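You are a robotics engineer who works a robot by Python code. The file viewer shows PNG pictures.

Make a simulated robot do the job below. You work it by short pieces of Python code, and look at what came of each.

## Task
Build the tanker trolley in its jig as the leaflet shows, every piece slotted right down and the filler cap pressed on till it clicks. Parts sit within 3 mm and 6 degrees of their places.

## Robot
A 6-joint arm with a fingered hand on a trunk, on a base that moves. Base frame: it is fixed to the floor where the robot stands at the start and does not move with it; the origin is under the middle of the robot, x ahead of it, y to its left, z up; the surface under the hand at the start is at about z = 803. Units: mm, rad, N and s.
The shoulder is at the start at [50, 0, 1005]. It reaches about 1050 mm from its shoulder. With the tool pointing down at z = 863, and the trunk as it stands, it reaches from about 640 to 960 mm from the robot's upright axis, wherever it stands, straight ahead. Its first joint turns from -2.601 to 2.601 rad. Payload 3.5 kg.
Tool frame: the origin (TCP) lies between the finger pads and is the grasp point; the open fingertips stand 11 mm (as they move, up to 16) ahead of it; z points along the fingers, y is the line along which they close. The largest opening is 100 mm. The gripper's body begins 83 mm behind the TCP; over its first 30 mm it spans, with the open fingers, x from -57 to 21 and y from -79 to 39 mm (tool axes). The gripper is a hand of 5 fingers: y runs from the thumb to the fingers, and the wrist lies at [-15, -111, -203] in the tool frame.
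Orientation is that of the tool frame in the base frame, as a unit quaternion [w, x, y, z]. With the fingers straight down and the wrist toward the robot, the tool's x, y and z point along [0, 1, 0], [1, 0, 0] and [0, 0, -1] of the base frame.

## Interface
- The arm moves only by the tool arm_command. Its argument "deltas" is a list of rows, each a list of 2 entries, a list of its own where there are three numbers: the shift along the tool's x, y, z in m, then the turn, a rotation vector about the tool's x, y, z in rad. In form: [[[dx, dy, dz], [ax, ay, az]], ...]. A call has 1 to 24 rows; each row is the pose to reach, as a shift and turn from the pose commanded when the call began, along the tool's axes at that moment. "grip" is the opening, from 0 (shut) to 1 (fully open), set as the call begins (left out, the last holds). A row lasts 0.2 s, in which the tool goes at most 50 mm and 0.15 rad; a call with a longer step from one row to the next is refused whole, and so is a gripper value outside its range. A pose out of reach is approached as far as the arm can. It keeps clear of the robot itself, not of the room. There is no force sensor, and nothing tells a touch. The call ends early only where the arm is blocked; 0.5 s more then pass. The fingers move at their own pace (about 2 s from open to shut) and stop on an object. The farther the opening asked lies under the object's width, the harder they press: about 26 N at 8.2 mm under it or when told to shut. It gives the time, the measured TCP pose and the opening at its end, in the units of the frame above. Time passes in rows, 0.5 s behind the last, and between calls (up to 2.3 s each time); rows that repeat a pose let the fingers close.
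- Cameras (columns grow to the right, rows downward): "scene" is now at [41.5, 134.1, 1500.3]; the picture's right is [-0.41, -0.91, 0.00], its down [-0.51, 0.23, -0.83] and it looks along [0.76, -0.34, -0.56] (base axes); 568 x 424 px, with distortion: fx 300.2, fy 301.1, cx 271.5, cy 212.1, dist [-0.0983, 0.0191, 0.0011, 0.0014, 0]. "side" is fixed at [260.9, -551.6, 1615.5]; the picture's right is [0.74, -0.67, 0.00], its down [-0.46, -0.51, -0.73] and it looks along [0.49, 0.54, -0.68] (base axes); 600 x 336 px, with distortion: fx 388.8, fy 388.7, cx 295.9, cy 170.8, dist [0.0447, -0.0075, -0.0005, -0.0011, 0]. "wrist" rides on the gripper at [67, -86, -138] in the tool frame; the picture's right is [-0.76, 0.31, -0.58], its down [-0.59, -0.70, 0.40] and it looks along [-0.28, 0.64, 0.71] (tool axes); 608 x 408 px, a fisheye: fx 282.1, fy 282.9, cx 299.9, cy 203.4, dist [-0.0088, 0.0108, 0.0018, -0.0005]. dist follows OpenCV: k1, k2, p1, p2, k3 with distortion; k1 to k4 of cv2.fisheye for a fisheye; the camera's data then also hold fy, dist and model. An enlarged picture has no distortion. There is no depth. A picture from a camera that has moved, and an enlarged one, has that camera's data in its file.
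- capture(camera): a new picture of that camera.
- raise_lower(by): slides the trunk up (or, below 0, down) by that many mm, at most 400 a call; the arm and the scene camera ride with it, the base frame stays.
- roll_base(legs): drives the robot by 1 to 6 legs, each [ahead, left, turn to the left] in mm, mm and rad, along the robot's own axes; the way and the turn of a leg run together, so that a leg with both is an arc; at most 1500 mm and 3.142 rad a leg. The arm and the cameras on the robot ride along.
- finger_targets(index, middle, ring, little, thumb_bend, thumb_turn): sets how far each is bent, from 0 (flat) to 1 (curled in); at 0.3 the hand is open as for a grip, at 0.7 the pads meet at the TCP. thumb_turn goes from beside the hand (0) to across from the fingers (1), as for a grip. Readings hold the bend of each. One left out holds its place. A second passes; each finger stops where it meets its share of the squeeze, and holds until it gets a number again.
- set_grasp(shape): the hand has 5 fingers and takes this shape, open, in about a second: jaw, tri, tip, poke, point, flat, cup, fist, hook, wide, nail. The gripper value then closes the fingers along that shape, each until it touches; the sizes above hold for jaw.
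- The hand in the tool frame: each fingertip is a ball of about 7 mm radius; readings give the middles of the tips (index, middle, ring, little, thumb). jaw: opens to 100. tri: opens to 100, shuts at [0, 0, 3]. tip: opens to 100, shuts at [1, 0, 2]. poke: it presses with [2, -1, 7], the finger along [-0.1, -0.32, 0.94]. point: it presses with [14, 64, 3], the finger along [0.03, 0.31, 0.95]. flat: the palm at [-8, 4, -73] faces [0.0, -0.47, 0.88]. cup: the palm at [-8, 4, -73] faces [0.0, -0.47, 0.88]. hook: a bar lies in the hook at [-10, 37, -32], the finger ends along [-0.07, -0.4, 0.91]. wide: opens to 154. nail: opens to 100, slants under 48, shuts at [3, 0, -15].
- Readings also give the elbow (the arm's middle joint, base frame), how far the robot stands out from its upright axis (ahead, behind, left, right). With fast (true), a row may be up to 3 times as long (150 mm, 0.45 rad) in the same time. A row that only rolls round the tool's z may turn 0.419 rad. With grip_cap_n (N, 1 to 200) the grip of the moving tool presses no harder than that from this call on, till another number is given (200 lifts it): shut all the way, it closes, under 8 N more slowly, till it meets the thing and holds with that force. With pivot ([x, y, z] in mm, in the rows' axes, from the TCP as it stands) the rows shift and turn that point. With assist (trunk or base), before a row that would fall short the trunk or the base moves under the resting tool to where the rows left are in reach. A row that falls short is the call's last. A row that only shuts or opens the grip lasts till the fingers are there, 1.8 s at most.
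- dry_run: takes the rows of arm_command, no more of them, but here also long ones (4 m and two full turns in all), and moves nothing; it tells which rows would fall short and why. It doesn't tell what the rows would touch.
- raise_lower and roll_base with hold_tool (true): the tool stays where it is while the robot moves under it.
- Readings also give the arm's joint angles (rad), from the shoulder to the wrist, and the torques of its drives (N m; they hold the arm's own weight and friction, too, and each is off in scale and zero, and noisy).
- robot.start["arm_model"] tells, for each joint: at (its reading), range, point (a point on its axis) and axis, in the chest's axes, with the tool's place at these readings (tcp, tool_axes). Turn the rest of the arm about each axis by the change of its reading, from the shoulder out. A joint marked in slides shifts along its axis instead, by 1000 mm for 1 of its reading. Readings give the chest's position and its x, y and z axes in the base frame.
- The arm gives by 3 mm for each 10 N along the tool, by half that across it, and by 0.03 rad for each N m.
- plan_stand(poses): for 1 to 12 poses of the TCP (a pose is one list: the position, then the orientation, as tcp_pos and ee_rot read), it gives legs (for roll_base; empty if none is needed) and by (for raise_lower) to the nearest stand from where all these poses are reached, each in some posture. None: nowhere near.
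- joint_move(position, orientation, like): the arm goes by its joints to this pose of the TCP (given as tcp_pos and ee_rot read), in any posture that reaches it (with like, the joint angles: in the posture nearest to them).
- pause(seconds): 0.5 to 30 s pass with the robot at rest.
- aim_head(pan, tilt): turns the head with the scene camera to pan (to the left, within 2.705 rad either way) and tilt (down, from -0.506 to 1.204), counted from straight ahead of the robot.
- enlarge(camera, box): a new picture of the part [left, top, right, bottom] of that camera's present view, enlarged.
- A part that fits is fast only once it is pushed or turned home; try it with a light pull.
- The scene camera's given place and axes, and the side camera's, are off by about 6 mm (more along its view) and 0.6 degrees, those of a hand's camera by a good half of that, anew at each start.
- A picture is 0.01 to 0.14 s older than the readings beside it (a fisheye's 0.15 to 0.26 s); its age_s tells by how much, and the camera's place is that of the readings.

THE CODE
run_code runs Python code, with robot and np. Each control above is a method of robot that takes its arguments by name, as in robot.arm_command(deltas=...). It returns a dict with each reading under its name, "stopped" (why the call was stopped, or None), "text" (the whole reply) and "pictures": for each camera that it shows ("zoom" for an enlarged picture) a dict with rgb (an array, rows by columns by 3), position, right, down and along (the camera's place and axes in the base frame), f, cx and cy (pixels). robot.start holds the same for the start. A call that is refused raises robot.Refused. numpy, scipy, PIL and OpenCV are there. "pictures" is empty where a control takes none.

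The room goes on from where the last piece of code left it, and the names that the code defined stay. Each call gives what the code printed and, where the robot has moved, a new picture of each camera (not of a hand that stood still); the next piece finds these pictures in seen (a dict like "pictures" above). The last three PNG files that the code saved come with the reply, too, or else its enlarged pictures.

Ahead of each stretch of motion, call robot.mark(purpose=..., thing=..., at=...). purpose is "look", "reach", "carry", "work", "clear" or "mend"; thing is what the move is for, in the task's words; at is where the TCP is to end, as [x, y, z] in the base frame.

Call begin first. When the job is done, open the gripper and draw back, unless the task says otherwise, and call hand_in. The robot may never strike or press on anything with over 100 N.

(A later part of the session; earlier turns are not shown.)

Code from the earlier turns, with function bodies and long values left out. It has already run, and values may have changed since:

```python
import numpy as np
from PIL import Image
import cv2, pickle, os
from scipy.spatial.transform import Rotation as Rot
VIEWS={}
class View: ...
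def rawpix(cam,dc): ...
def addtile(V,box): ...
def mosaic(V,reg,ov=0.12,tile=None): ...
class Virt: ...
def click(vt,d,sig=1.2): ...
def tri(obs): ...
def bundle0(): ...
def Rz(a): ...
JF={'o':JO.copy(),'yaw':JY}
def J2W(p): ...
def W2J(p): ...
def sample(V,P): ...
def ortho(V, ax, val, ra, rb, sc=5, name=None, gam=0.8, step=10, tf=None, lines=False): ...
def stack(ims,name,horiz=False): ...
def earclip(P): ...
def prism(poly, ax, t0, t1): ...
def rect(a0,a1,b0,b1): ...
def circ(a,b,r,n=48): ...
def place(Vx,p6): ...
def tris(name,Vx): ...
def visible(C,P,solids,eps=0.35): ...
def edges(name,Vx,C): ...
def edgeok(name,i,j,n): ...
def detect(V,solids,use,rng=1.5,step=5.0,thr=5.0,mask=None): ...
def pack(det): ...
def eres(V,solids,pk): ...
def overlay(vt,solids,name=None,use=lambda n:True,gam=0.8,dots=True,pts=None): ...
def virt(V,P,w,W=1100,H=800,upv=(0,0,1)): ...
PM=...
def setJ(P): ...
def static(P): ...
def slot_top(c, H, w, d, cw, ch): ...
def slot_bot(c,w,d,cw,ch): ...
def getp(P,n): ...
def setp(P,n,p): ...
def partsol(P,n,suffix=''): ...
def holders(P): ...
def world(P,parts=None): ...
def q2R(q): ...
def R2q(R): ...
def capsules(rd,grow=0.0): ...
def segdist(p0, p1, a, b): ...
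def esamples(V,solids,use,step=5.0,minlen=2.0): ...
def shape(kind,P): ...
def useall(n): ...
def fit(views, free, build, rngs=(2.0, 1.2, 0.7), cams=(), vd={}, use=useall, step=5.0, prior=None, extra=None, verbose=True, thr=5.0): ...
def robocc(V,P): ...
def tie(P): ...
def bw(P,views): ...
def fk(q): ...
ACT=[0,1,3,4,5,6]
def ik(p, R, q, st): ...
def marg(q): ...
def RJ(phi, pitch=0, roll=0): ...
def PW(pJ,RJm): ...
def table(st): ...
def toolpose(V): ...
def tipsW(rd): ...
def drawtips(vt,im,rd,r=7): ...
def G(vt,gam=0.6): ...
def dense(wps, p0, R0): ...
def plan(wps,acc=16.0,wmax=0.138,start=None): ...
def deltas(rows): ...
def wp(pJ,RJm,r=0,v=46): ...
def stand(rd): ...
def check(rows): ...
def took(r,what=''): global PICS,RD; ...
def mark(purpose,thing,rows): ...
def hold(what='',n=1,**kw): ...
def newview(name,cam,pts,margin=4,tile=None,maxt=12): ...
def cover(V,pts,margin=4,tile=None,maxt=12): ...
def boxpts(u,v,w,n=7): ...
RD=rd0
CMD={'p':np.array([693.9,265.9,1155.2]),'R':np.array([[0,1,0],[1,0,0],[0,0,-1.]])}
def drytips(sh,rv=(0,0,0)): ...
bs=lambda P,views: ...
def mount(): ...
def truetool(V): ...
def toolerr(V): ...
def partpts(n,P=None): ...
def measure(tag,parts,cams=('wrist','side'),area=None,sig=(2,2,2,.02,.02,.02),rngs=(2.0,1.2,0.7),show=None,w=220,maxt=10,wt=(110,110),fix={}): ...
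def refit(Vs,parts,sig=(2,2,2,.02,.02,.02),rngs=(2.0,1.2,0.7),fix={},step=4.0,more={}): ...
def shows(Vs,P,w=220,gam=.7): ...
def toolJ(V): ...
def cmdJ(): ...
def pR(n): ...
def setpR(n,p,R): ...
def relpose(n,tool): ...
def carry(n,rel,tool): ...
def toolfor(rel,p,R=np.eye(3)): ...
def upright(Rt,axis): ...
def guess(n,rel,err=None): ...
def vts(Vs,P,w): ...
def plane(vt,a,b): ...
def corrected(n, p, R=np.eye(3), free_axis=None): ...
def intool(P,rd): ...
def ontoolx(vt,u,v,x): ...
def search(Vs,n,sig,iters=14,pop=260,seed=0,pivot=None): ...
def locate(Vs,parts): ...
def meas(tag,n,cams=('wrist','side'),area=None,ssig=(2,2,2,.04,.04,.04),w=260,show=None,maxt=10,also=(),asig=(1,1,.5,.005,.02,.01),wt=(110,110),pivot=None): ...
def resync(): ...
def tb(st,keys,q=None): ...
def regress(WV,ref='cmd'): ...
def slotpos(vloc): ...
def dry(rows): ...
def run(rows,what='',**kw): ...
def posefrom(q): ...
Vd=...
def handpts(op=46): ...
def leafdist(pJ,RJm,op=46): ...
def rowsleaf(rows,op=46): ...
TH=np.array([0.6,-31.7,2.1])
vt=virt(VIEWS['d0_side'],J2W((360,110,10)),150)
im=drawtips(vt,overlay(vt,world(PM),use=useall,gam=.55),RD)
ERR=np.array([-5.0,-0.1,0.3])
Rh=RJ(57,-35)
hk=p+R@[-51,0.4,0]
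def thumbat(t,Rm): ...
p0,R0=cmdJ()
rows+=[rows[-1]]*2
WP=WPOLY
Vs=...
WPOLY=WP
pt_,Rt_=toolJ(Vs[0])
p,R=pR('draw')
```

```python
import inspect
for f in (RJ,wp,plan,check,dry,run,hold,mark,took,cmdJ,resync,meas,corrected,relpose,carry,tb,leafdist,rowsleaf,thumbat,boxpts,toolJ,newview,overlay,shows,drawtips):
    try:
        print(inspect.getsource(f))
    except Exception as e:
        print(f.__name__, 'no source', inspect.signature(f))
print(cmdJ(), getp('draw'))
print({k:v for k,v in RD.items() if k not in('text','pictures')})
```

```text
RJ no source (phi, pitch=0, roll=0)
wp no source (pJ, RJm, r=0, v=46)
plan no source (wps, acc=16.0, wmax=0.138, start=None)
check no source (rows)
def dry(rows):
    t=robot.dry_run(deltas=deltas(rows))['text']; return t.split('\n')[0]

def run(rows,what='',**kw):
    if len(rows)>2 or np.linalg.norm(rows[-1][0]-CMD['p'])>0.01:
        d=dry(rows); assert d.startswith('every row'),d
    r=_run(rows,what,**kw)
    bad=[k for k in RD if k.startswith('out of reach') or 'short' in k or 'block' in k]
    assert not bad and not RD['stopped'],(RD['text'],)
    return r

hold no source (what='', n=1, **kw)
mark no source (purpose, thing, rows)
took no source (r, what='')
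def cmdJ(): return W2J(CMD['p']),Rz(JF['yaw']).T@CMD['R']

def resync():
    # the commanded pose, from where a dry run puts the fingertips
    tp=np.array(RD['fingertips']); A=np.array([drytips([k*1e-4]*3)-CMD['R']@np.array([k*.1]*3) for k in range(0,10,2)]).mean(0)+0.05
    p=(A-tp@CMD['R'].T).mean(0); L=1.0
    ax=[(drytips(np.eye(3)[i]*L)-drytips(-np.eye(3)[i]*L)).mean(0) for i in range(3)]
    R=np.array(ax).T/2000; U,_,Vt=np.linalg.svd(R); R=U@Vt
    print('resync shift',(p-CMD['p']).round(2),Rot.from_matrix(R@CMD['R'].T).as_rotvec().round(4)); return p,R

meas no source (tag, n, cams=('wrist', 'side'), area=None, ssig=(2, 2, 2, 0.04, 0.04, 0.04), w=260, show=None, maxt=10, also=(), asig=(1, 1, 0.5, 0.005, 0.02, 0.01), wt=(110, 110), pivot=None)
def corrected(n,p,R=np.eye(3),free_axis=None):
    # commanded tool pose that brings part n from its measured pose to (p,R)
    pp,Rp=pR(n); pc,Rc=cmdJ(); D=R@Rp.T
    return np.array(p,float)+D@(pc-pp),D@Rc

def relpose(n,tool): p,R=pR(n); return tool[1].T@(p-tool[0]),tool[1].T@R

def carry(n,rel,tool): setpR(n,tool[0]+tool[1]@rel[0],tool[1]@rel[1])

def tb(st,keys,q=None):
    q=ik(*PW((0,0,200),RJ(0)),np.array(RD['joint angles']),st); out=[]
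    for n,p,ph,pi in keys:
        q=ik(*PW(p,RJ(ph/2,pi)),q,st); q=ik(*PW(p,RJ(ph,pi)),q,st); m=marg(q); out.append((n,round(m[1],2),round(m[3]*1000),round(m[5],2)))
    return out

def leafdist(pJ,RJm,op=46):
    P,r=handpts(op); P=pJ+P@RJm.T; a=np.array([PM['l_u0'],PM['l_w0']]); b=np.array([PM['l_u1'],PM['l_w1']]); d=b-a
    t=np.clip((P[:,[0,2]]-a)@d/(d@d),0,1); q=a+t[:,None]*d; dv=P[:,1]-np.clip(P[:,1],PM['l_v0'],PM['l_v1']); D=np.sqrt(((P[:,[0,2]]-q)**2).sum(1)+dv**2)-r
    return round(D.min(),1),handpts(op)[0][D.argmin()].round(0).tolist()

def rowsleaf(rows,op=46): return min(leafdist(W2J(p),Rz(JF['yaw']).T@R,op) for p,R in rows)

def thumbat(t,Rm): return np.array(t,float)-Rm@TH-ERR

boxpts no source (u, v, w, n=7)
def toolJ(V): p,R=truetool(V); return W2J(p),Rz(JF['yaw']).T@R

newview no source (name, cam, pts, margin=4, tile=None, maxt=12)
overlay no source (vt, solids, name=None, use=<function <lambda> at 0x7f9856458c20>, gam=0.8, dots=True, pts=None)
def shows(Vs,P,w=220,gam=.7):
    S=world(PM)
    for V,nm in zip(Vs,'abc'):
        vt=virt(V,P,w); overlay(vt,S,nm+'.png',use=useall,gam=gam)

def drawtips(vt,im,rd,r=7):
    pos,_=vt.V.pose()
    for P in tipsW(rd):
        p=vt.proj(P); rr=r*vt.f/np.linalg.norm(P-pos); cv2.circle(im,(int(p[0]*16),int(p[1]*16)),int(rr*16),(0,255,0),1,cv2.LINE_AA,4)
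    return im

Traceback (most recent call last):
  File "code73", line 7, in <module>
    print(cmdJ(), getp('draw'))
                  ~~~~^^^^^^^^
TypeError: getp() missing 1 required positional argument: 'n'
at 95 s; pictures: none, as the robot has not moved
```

```python
print(cmdJ(), pR('draw'))
print({k:v for k,v in RD.items() if k not in('text','pictures')})
print(TH,ERR,Rh)
print({k:(round(v,3) if isinstance(v,float) else v) for k,v in PM.items()})
from PIL import Image
for c in ('wrist','scene','side'):
    r=robot.capture(camera=c); Image.fromarray(r['pictures'][c]['rgb']).resize((r['pictures'][c]['rgb'].shape[1]*2,r['pictures'][c]['rgb'].shape[0]*2),Image.LANCZOS).save(c+'.png')
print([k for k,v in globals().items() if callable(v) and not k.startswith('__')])
```

```text
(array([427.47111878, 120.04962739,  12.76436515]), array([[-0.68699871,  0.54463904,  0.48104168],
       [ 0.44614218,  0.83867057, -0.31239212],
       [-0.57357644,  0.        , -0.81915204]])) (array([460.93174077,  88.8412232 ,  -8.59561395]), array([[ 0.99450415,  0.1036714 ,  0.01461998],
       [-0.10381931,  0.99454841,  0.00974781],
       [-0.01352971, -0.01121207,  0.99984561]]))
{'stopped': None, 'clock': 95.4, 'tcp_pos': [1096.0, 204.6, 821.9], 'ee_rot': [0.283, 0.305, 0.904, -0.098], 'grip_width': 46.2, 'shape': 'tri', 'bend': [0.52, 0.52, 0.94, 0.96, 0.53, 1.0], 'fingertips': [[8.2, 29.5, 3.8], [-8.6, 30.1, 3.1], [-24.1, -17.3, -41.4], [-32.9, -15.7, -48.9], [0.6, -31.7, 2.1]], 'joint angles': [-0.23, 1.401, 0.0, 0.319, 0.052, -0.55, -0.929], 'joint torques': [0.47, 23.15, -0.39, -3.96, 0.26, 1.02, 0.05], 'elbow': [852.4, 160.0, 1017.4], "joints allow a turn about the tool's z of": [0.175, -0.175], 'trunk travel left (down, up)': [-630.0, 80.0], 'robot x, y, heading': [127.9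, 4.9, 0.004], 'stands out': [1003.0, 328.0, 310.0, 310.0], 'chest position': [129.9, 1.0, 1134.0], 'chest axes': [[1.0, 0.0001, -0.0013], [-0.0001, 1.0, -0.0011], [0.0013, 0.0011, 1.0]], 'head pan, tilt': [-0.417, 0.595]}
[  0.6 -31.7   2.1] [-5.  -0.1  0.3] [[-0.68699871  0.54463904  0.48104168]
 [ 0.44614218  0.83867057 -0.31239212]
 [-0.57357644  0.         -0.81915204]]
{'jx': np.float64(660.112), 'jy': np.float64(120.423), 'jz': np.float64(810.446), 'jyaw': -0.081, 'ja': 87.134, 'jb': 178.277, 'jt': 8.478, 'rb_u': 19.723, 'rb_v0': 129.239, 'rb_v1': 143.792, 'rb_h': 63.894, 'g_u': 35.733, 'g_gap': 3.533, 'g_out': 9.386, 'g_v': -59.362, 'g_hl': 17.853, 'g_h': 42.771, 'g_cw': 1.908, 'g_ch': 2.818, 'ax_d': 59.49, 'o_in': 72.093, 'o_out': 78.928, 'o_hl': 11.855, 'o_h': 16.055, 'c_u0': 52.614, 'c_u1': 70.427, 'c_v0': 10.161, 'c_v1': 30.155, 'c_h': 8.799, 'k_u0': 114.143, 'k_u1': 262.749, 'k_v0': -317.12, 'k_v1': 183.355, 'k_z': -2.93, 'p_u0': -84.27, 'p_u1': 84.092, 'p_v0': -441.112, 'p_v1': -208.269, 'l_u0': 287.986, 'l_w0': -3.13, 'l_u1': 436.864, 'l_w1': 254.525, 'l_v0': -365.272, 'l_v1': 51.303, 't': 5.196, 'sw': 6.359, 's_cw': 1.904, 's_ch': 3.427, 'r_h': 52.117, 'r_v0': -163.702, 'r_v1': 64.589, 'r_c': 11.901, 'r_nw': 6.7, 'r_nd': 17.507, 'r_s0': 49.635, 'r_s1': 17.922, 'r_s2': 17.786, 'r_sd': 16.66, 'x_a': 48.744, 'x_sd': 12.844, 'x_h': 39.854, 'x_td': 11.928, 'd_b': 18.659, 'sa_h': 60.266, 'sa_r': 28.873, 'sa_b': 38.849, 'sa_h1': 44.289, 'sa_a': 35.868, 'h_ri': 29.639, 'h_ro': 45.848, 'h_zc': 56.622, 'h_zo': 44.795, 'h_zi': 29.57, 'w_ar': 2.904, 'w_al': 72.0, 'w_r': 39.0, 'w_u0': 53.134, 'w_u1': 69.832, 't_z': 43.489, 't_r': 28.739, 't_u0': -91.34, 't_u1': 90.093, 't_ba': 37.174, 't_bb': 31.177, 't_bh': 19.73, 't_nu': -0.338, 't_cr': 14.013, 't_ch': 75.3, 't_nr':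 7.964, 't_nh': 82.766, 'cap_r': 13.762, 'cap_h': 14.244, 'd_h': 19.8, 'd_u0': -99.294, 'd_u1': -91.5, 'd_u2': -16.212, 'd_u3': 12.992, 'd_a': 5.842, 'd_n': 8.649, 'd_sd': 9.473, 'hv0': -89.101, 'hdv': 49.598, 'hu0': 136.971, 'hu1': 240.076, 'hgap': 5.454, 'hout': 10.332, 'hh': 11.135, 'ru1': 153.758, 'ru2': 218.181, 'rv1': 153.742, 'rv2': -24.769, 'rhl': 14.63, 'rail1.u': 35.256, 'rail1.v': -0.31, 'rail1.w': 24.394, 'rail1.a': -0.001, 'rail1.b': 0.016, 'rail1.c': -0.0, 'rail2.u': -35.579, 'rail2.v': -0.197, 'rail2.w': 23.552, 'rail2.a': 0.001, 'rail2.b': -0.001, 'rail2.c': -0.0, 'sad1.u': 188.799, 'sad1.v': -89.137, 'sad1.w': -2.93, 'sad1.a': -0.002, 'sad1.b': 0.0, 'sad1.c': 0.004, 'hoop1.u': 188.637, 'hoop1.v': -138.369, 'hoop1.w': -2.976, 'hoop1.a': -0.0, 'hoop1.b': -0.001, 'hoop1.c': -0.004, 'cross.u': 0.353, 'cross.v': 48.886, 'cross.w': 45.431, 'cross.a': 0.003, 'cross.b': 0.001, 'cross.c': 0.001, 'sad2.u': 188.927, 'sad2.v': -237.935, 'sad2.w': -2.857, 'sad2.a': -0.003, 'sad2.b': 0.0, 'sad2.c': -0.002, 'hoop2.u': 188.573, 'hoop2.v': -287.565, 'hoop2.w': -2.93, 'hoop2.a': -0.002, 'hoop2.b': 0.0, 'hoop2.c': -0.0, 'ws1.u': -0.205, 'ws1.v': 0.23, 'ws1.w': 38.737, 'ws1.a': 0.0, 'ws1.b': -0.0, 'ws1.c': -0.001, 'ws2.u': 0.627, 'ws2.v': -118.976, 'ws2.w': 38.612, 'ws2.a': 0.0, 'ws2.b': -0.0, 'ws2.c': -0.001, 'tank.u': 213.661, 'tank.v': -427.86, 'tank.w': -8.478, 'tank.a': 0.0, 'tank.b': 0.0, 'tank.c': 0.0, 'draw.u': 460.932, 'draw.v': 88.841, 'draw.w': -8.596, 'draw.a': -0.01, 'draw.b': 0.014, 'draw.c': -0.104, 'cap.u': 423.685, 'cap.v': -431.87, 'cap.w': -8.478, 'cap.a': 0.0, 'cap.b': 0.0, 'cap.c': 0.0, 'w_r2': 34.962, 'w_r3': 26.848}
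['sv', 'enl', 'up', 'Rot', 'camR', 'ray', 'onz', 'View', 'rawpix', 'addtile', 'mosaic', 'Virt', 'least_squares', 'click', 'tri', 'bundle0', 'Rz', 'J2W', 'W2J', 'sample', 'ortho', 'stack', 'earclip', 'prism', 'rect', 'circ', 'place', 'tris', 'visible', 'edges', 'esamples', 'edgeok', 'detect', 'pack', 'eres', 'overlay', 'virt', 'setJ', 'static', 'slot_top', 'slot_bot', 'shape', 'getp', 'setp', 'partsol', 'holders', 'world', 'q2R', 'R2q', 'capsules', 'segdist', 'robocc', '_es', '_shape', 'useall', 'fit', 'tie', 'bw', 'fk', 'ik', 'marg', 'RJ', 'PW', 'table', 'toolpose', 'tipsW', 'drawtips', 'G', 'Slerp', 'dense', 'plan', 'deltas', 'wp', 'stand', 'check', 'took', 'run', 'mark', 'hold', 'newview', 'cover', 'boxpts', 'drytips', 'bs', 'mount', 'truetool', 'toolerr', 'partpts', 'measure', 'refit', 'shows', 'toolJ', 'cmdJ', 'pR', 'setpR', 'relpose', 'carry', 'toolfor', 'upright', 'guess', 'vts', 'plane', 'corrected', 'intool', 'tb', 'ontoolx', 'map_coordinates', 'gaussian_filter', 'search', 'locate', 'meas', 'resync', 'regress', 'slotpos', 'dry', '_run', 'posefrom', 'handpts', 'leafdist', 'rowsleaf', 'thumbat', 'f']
at 95 s; pictures: wrist.png, scene.png, side.png
```

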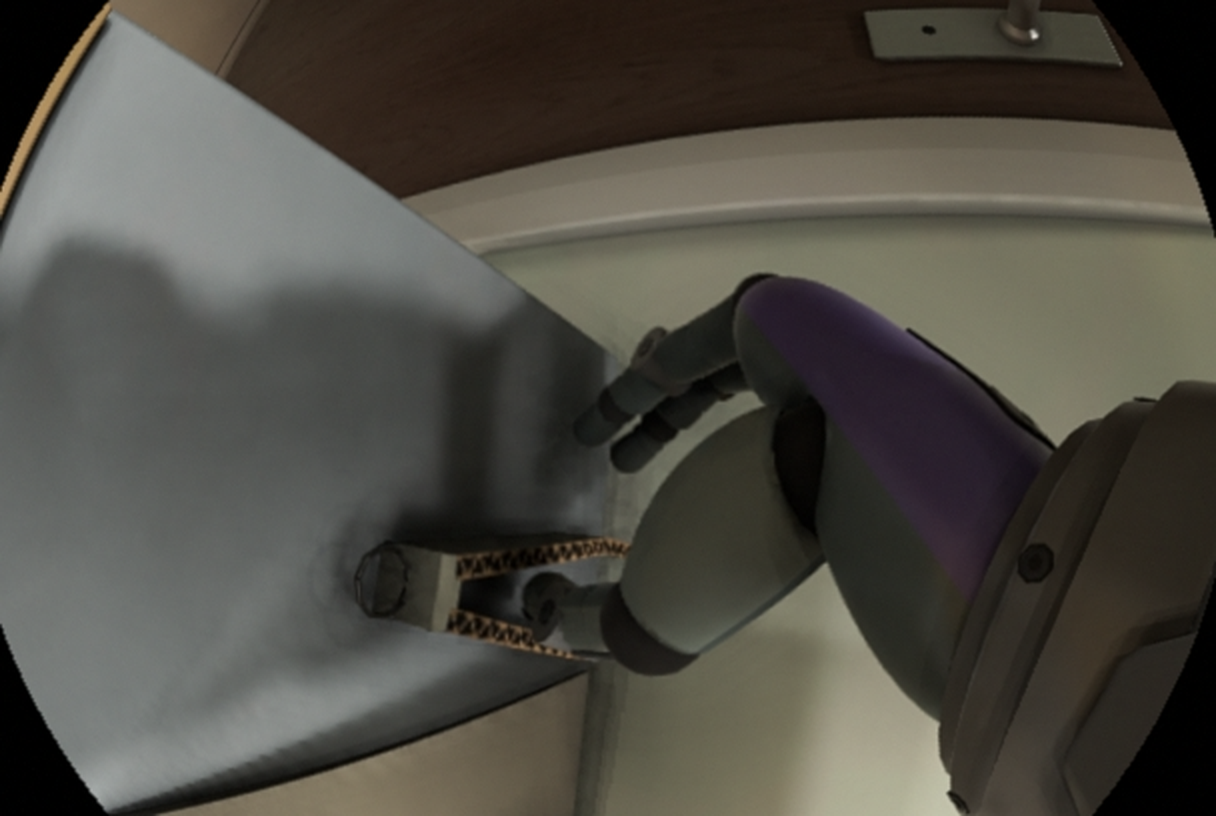

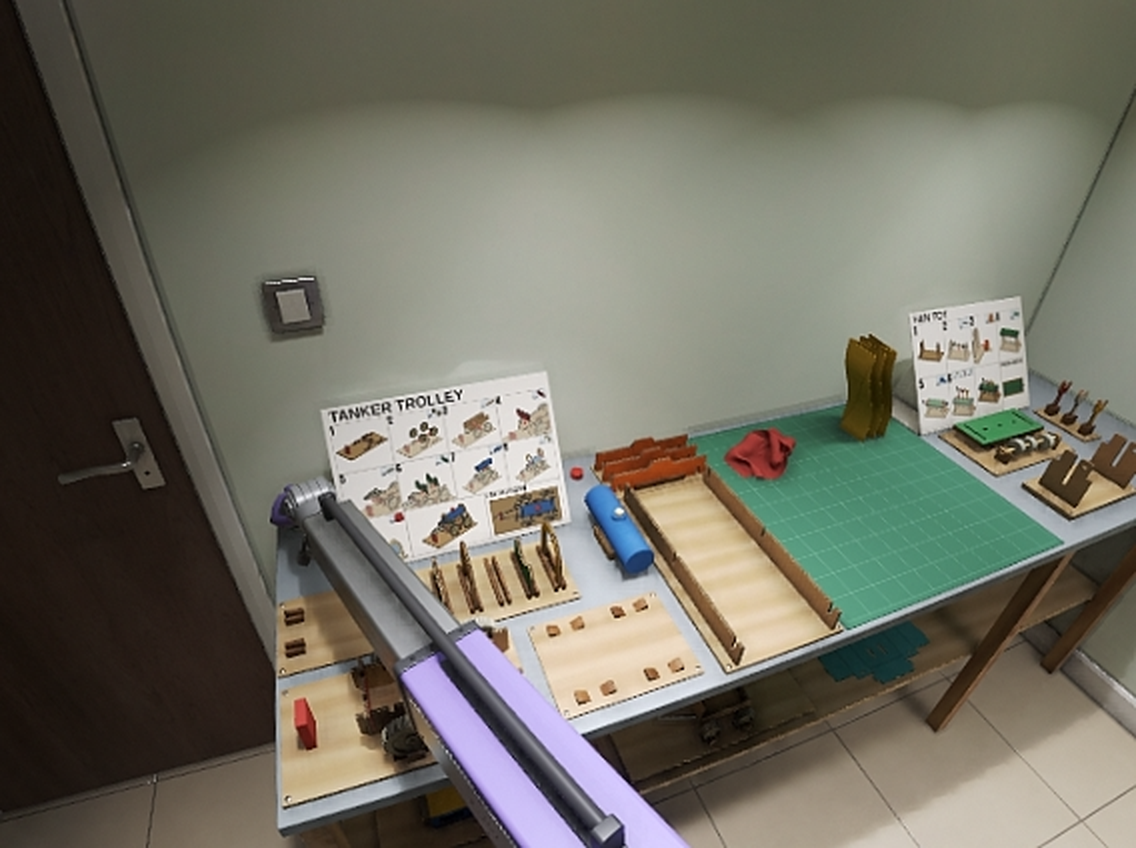

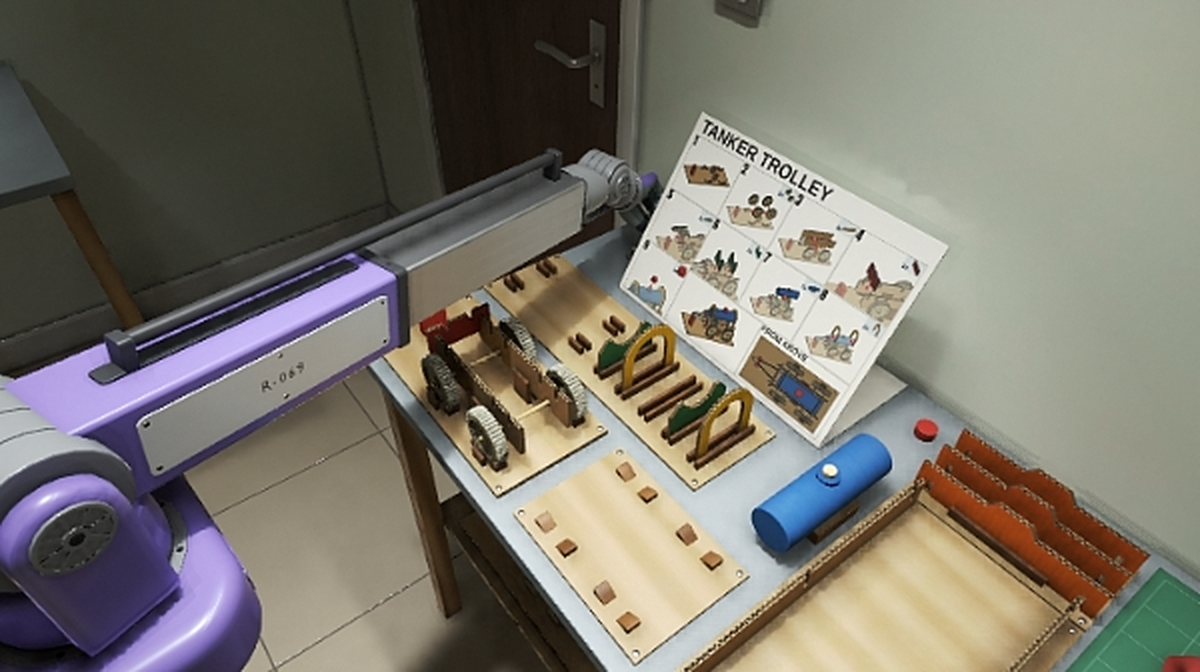

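```python
print('thumb now',cmdJ()[0]+Rh@TH+ERR)
wps=[wp(thumbat((388,96,9.0),Rh),Rh,8,10),wp(thumbat((366,124,9.0),Rh),Rh,12,13),wp(thumbat((346,133,9.0),Rh),Rh,0,12)]
rows=plan(wps,acc=6); rows+=[rows[-1]]
print(len(rows),rowsleaf(rows),check(rows)); 
for p,R in rows: print((W2J(p)+Rh@TH+ERR).round(1))
for yaw in(-0.1,-0.3,-0.5):
    g=np.array([346,133,6])+Rz(yaw)@np.array([9,0,0]); Rg=RJ(90+np.degrees(yaw),-22); print(yaw,g.round(0),leafdist(g,Rg),tb((128,1,0,1134),[('g',g,90+np.degrees(yaw),-22)]))
print(dry(rows))
```

```text
thumb now [405.80404966  92.97543224  11.        ]
rows 10 joint margins [2.268 0.723 0.013 2.804 1.465 2.074]
10 (np.float64(22.0), [-40.0, -80.0, -120.0]) 0.013408717196983666
[403.4  93.4  10.7]
[396.3  94.6   9.9]
[387.4  98.1   9.1]
[379.7 106.5   9. ]
[372.5 115.7   9. ]
[364.2 123.6   9. ]
[354.9 129.    9. ]
[348.2 132.    9. ]
[346. 133.   9.]
[346. 133.   9.]
-0.1 [355. 132.   6.] (np.float64(19.5), [0.0, -50.0, -70.0]) [('g', np.float64(0.75), 25, np.float64(1.07))]
-0.3 [355. 130.   6.] (np.float64(25.8), [0.0, -48.0, -60.0]) [('g', np.float64(0.74), 40, np.float64(1.19))]
-0.5 [354. 129.   6.] (np.float64(32.2), [0.0, -47.0, -49.0]) [('g', np.float64(0.74), 51, np.float64(1.29))]
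every row is in reach
at 95 s; pictures: scene, wrist, side
```

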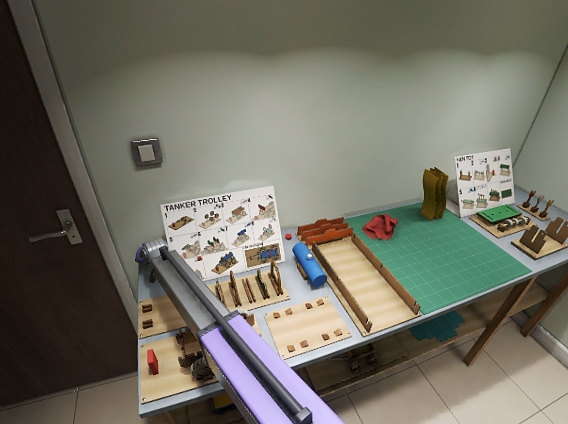

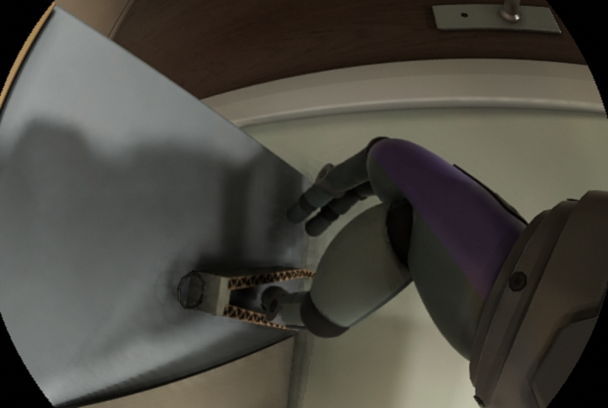

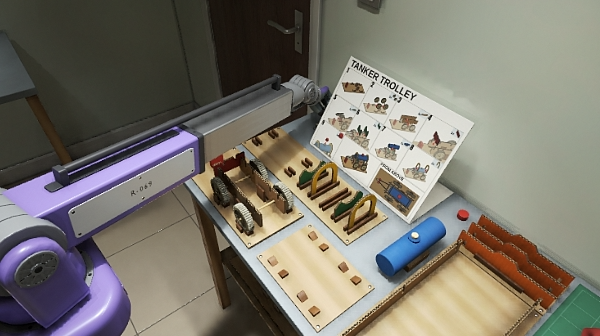

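```python
mark('mend','drawbar',rows); r=run(rows,'drag drawbar')
def big(c,name=None,k=2,gam=.75):
    a=robot.capture(camera=c)['pictures'][c]['rgb']; a=(255*(a/255.)**gam).astype(np.uint8)
    Image.fromarray(a).resize((a.shape[1]*k,a.shape[0]*k),Image.LANCZOS).save(name or c+'.png')
big('wrist'); print(RD['fingertips'],RD['tcp_pos'],W2J(np.array(RD['tcp_pos'])),cmdJ()[0])
```

```text
drag drawbar t 97.7 stopped None | J [367.6 159.9   9.4] err [-0.1 -0.2 -1.4] [-0.0024  0.0046  0.0044] grip 46.2 chest z 1134.1
   tips [[8.2, 29.5, 3.8], [-8.6, 30.1, 3.1], [-24.1, -17.3, -41.4], [-32.9, -15.7, -48.9], [0.6, -31.7, 2.1]] 
   torq [0.64, 22.1, -0.34, -3.81, 0.21, 0.9, 0.05] q [-0.305, 1.389, 0.0, 0.278, -0.058, -0.538, -0.785]
[[8.2, 29.5, 3.8], [-8.6, 30.1, 3.1], [-24.1, -17.3, -41.4], [-32.9, -15.7, -48.9], [0.6, -31.7, 2.1]] [1039.4, 250.2, 819.8] [367.5995908  159.91161228   9.35378394] [367.66706912 160.07419514  10.76436515]
at 98 s; pictures: scene, wrist, side, wrist.png
```

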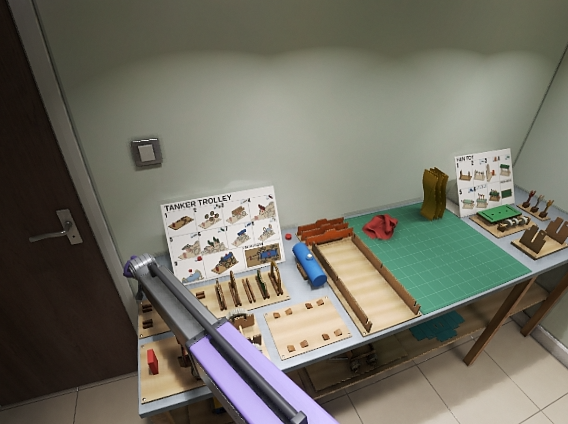

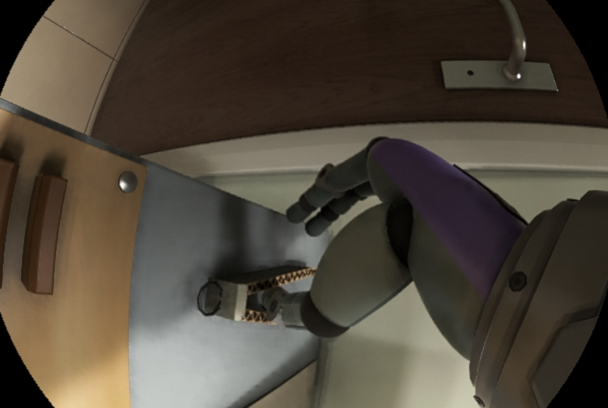

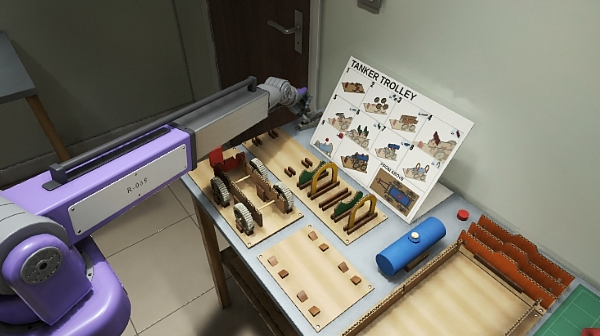

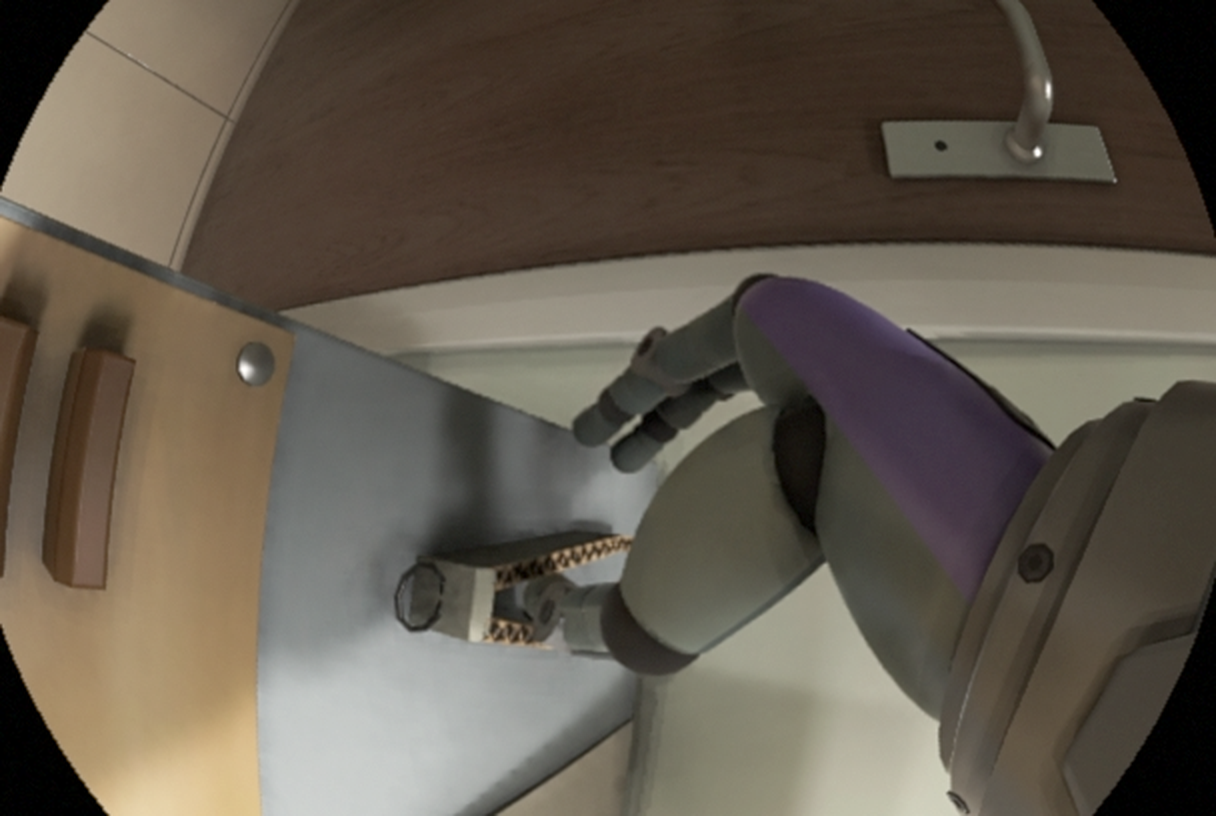

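```python
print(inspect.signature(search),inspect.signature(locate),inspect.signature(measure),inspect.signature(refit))
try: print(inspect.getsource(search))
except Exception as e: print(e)
import dis
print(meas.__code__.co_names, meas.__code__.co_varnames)
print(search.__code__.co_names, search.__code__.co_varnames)
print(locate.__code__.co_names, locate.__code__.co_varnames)
setpR('draw',np.array([346+63,133,-8.48]),Rz(0.0))
Vs=meas('dragged','draw',cams=('wrist','side'),area=boxpts((200,430),(80,185),(-8,15)),ssig=(5,5,1,0.1,0.1,0.15),w=300,show=boxpts((290,430),(100,170),(-8,15)))
```

```text
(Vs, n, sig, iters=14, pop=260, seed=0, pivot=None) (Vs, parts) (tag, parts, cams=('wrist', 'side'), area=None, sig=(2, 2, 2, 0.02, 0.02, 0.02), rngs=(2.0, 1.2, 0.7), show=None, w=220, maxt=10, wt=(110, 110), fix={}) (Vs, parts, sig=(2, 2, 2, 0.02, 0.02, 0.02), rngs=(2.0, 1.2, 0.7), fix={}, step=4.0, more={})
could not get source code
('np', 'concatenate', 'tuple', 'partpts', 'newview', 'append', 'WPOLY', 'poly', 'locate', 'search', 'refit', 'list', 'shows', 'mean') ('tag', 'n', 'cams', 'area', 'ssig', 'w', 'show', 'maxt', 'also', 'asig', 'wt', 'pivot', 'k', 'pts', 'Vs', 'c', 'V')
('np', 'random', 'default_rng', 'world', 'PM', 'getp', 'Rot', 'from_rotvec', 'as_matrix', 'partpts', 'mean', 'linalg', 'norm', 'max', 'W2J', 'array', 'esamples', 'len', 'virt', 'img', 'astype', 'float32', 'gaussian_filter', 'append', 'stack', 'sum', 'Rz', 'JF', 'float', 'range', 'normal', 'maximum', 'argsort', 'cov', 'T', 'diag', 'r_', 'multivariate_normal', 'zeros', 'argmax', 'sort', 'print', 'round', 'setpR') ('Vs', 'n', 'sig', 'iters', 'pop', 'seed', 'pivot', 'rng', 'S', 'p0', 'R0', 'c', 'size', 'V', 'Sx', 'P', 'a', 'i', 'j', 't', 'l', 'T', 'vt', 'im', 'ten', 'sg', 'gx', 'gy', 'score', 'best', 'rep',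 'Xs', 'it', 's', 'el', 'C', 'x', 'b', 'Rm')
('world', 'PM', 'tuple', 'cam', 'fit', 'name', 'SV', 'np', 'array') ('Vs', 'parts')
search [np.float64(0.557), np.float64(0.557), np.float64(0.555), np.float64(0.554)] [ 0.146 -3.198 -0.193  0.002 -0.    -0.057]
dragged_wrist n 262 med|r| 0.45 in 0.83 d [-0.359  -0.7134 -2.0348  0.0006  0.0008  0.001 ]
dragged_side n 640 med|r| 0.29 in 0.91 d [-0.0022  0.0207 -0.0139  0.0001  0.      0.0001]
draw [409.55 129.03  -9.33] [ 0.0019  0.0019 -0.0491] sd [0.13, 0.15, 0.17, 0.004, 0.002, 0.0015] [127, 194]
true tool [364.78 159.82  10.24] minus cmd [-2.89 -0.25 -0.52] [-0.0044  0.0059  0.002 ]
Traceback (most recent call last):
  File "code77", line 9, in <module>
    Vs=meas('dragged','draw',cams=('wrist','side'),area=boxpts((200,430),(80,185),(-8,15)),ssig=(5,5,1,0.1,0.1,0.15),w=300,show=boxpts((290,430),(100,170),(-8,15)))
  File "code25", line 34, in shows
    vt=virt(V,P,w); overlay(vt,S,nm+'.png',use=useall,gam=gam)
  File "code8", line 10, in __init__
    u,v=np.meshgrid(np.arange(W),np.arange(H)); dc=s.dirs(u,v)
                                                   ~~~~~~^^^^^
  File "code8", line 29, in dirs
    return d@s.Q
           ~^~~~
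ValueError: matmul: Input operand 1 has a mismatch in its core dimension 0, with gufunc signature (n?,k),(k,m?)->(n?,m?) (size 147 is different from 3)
at 98 s; pictures: 872_zoom.png, 874_zoom.png, 875_zoom.png
```

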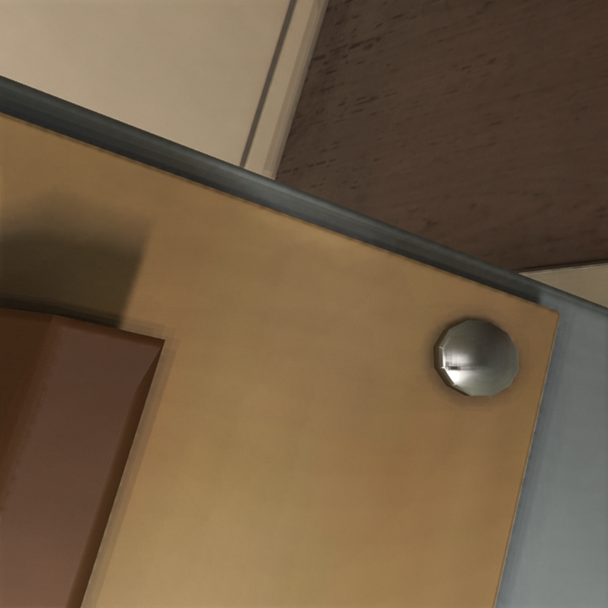

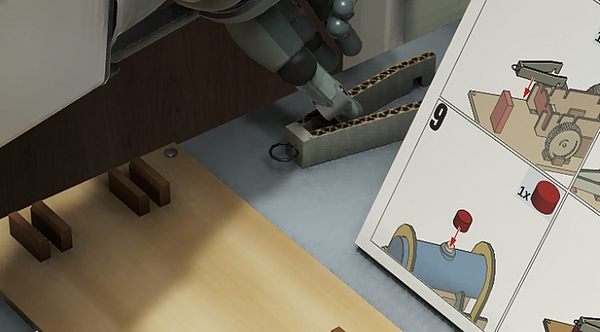

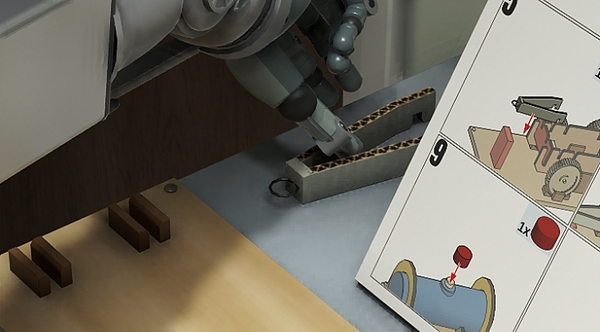

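```python
ERR=np.array([-2.9,-0.25,-0.3])
pd,Rd=pR('draw'); yaw=Rot.from_matrix(Rd).as_rotvec()[2]
Rg=RJ(90+np.degrees(yaw),-22); g=pd+Rz(yaw)@np.array([-60,0,0]); g[2]=6.3
p0=cmdJ()[0]
wps=[wp(p0+[7,-0.3,5],Rh,4,8),wp(p0+[9,-0.4,23],Rh,8,14),wp(g-ERR+[0,0,26],Rg,0,20)]
rows=plan(wps,acc=8); rows+=[rows[-1]]
print(len(rows),rowsleaf(rows),check(rows),dry(rows))
for p,R in rows:
    pj=W2J(p)+ERR; Rj=Rz(JF['yaw']).T@R
    print([((pj+Rj@np.array(RD['fingertips'][i])-pd)@Rd).round(0) for i in (4,0,1)])
mark('reach','drawbar',J2W(g)); r=run(rows,'thumb out, over drawbar')
Vs=meas('overdraw','draw',cams=('wrist','side'),area=boxpts((200,430),(80,185),(-8,15)),ssig=(3,3,1,0.03,0.03,0.06),w=300,show=np.array([360,130,0.]))
```

```text
rows 12 joint margins [2.269 0.727 0.028 2.233 1.011 1.355]
12 (np.float64(21.5), [0.0, -48.0, -60.0]) 0.027613263637151608 every row is in reach
[array([-58.,   1.,  20.]), array([-32.,  56.,  14.]), array([-20.,  50.,  24.])]
[array([-54.,   1.,  29.]), array([-28.,  56.,  23.]), array([-16.,  50.,  33.])]
[array([-54.,  -2.,  39.]), array([-29.,  54.,  34.]), array([-17.,  48.,  44.])]
[array([-54.,  -5.,  40.]), array([-32.,  53.,  34.]), array([-20.,  47.,  44.])]
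[array([-55., -10.,  41.]), array([-38.,  49.,  34.]), array([-25.,  45.,  44.])]
[array([-56., -16.,  40.]), array([-46.,  44.,  34.]), array([-32.,  41.,  43.])]
[array([-58., -22.,  40.]), array([-53.,  39.,  34.]), array([-39.,  37.,  42.])]
[array([-59., -26.,  40.]), array([-59.,  35.,  35.]), array([-44.,  34.,  42.])]
[array([-59., -29.,  40.]), array([-63.,  32.,  35.]), array([-48.,  32.,  42.])]
[array([-60., -31.,  39.]), array([-65.,  30.,  35.]), array([-50.,  31.,  42.])]
[array([-60., -32.,  39.]), array([-66.,  30.,  35.]), array([-51.,  30.,  42.])]
[array([-60., -32.,  39.]), array([-66.,  30.,  35.]), array([-51.,  30.,  42.])]
thumb out, over drawbar t 100.2 stopped None | J [352.4 131.6  32.8] err [-0.1 -0.6  0.2] [-0.001  -0.0053 -0.0009] grip 46.2 chest z 1134.0
   tips [[8.2, 29.5, 3.8], [-8.6, 30.1, 3.1], [-24.1, -17.3, -41.4], [-32.9, -15.7, -48.9], [0.6, -31.7, 2.1]] 
   torq [0.44, 22.9, -0.5, -2.79, 0.86, 0.31, 0.08] q [-0.157, 1.447, 0.0, 0.3, 0.628, -0.99, -1.644]
search [np.float64(0.551), np.float64(0.551), np.float64(0.551), np.float64(0.55)] [-0.362 -0.834  1.036  0.001  0.004 -0.011]
overdraw_wrist n 351 med|r| 0.75 in 0.76 d [-0.3276 -2.5936 -0.9683 -0.0008  0.0005 -0.0092]
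overdraw_side n 457 med|r| 0.31 in 0.92 d [-0.0057  0.0144 -0.008   0.0001  0.     -0.    ]
draw [409.16 127.9   -8.24] [ 0.0054  0.0042 -0.0582] sd [0.24, 0.23, 0.26, 0.0045, 0.0023, 0.0018] [149, 161]
true tool [349.2  133.03  31.8 ] minus cmd [-3.32  0.8  -0.8 ] [ 0.0043  0.0032 -0.0059]
at 100 s; pictures: scene, wrist, side, a.png, b.png
```

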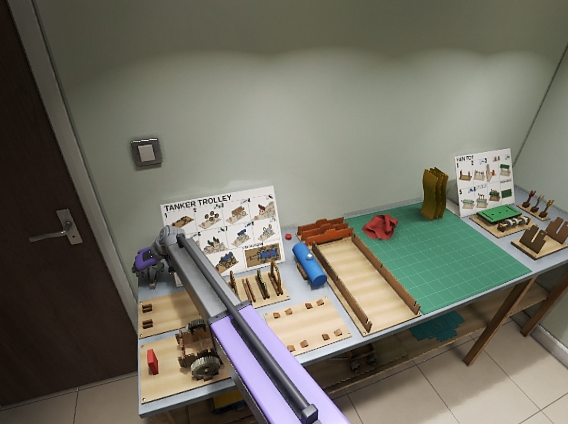

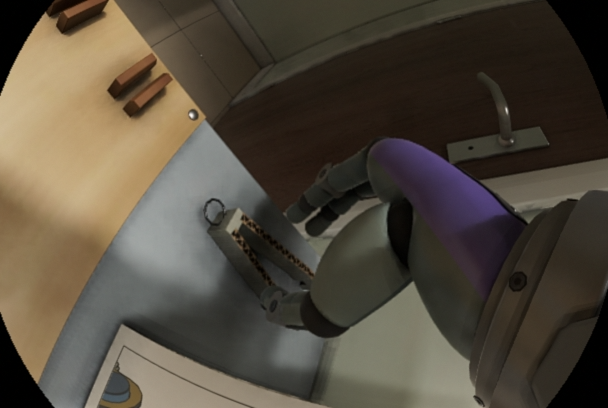

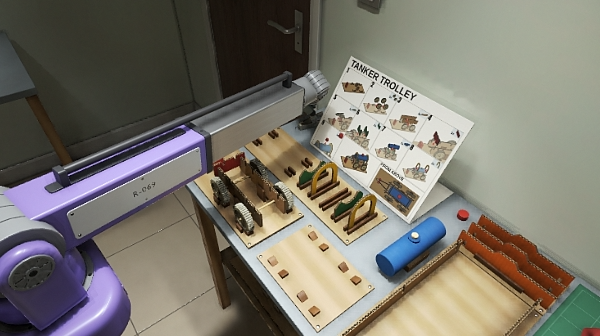

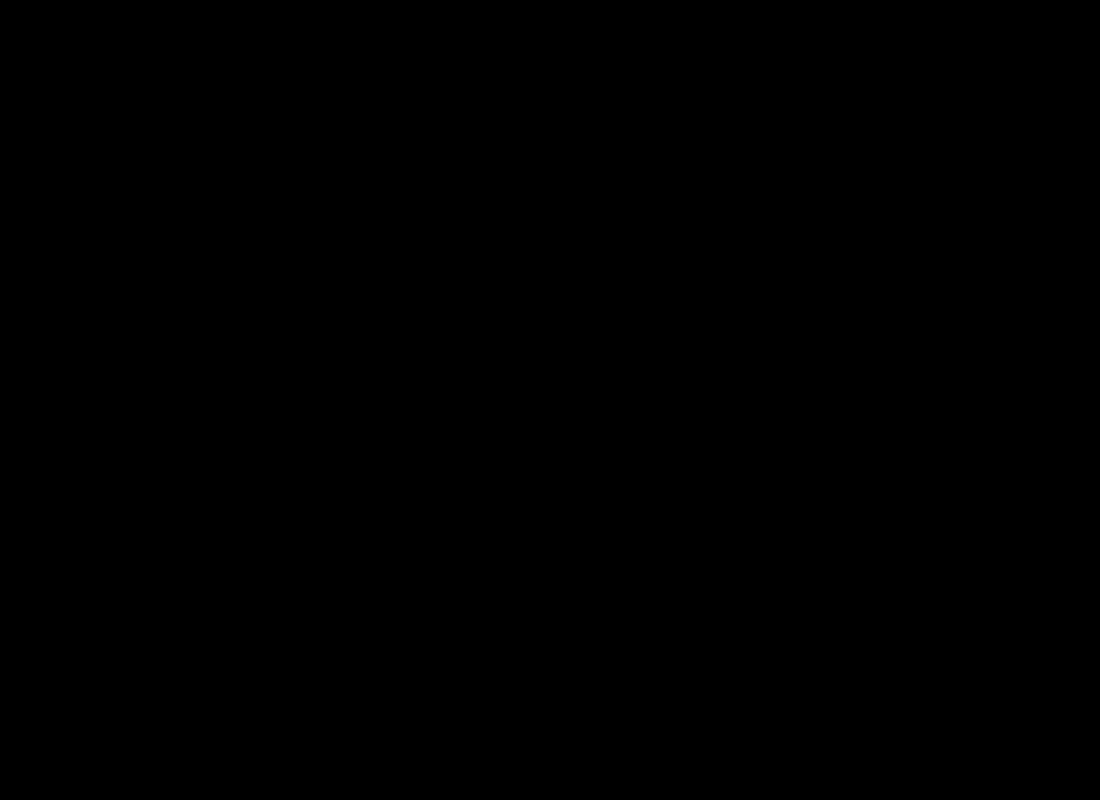

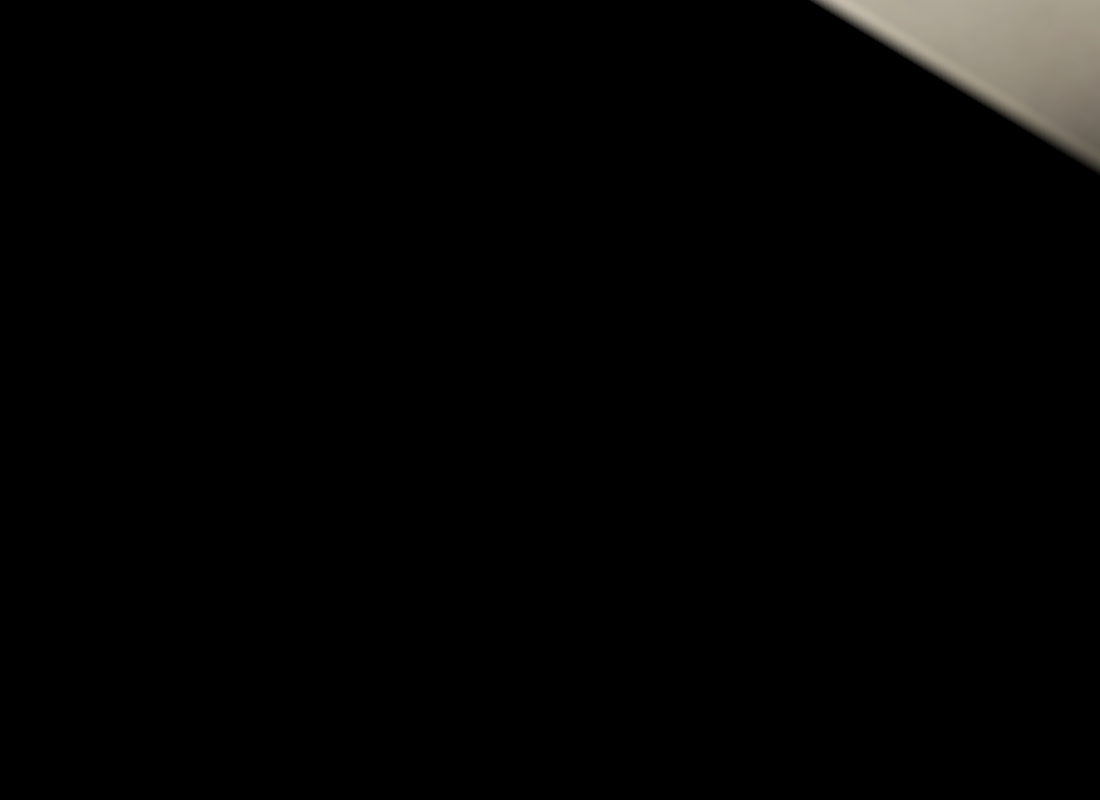

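```python
print(boxpts((0,1),(0,1),(0,1))[:2])
shows(Vs,J2W(np.array([350,130,0.])),w=220)
```

```text
[[660.11248592 120.42263465 810.44621606]
 [660.11248592 120.42263465 810.94621606]]
at 100 s; pictures: a.png, b.png
```

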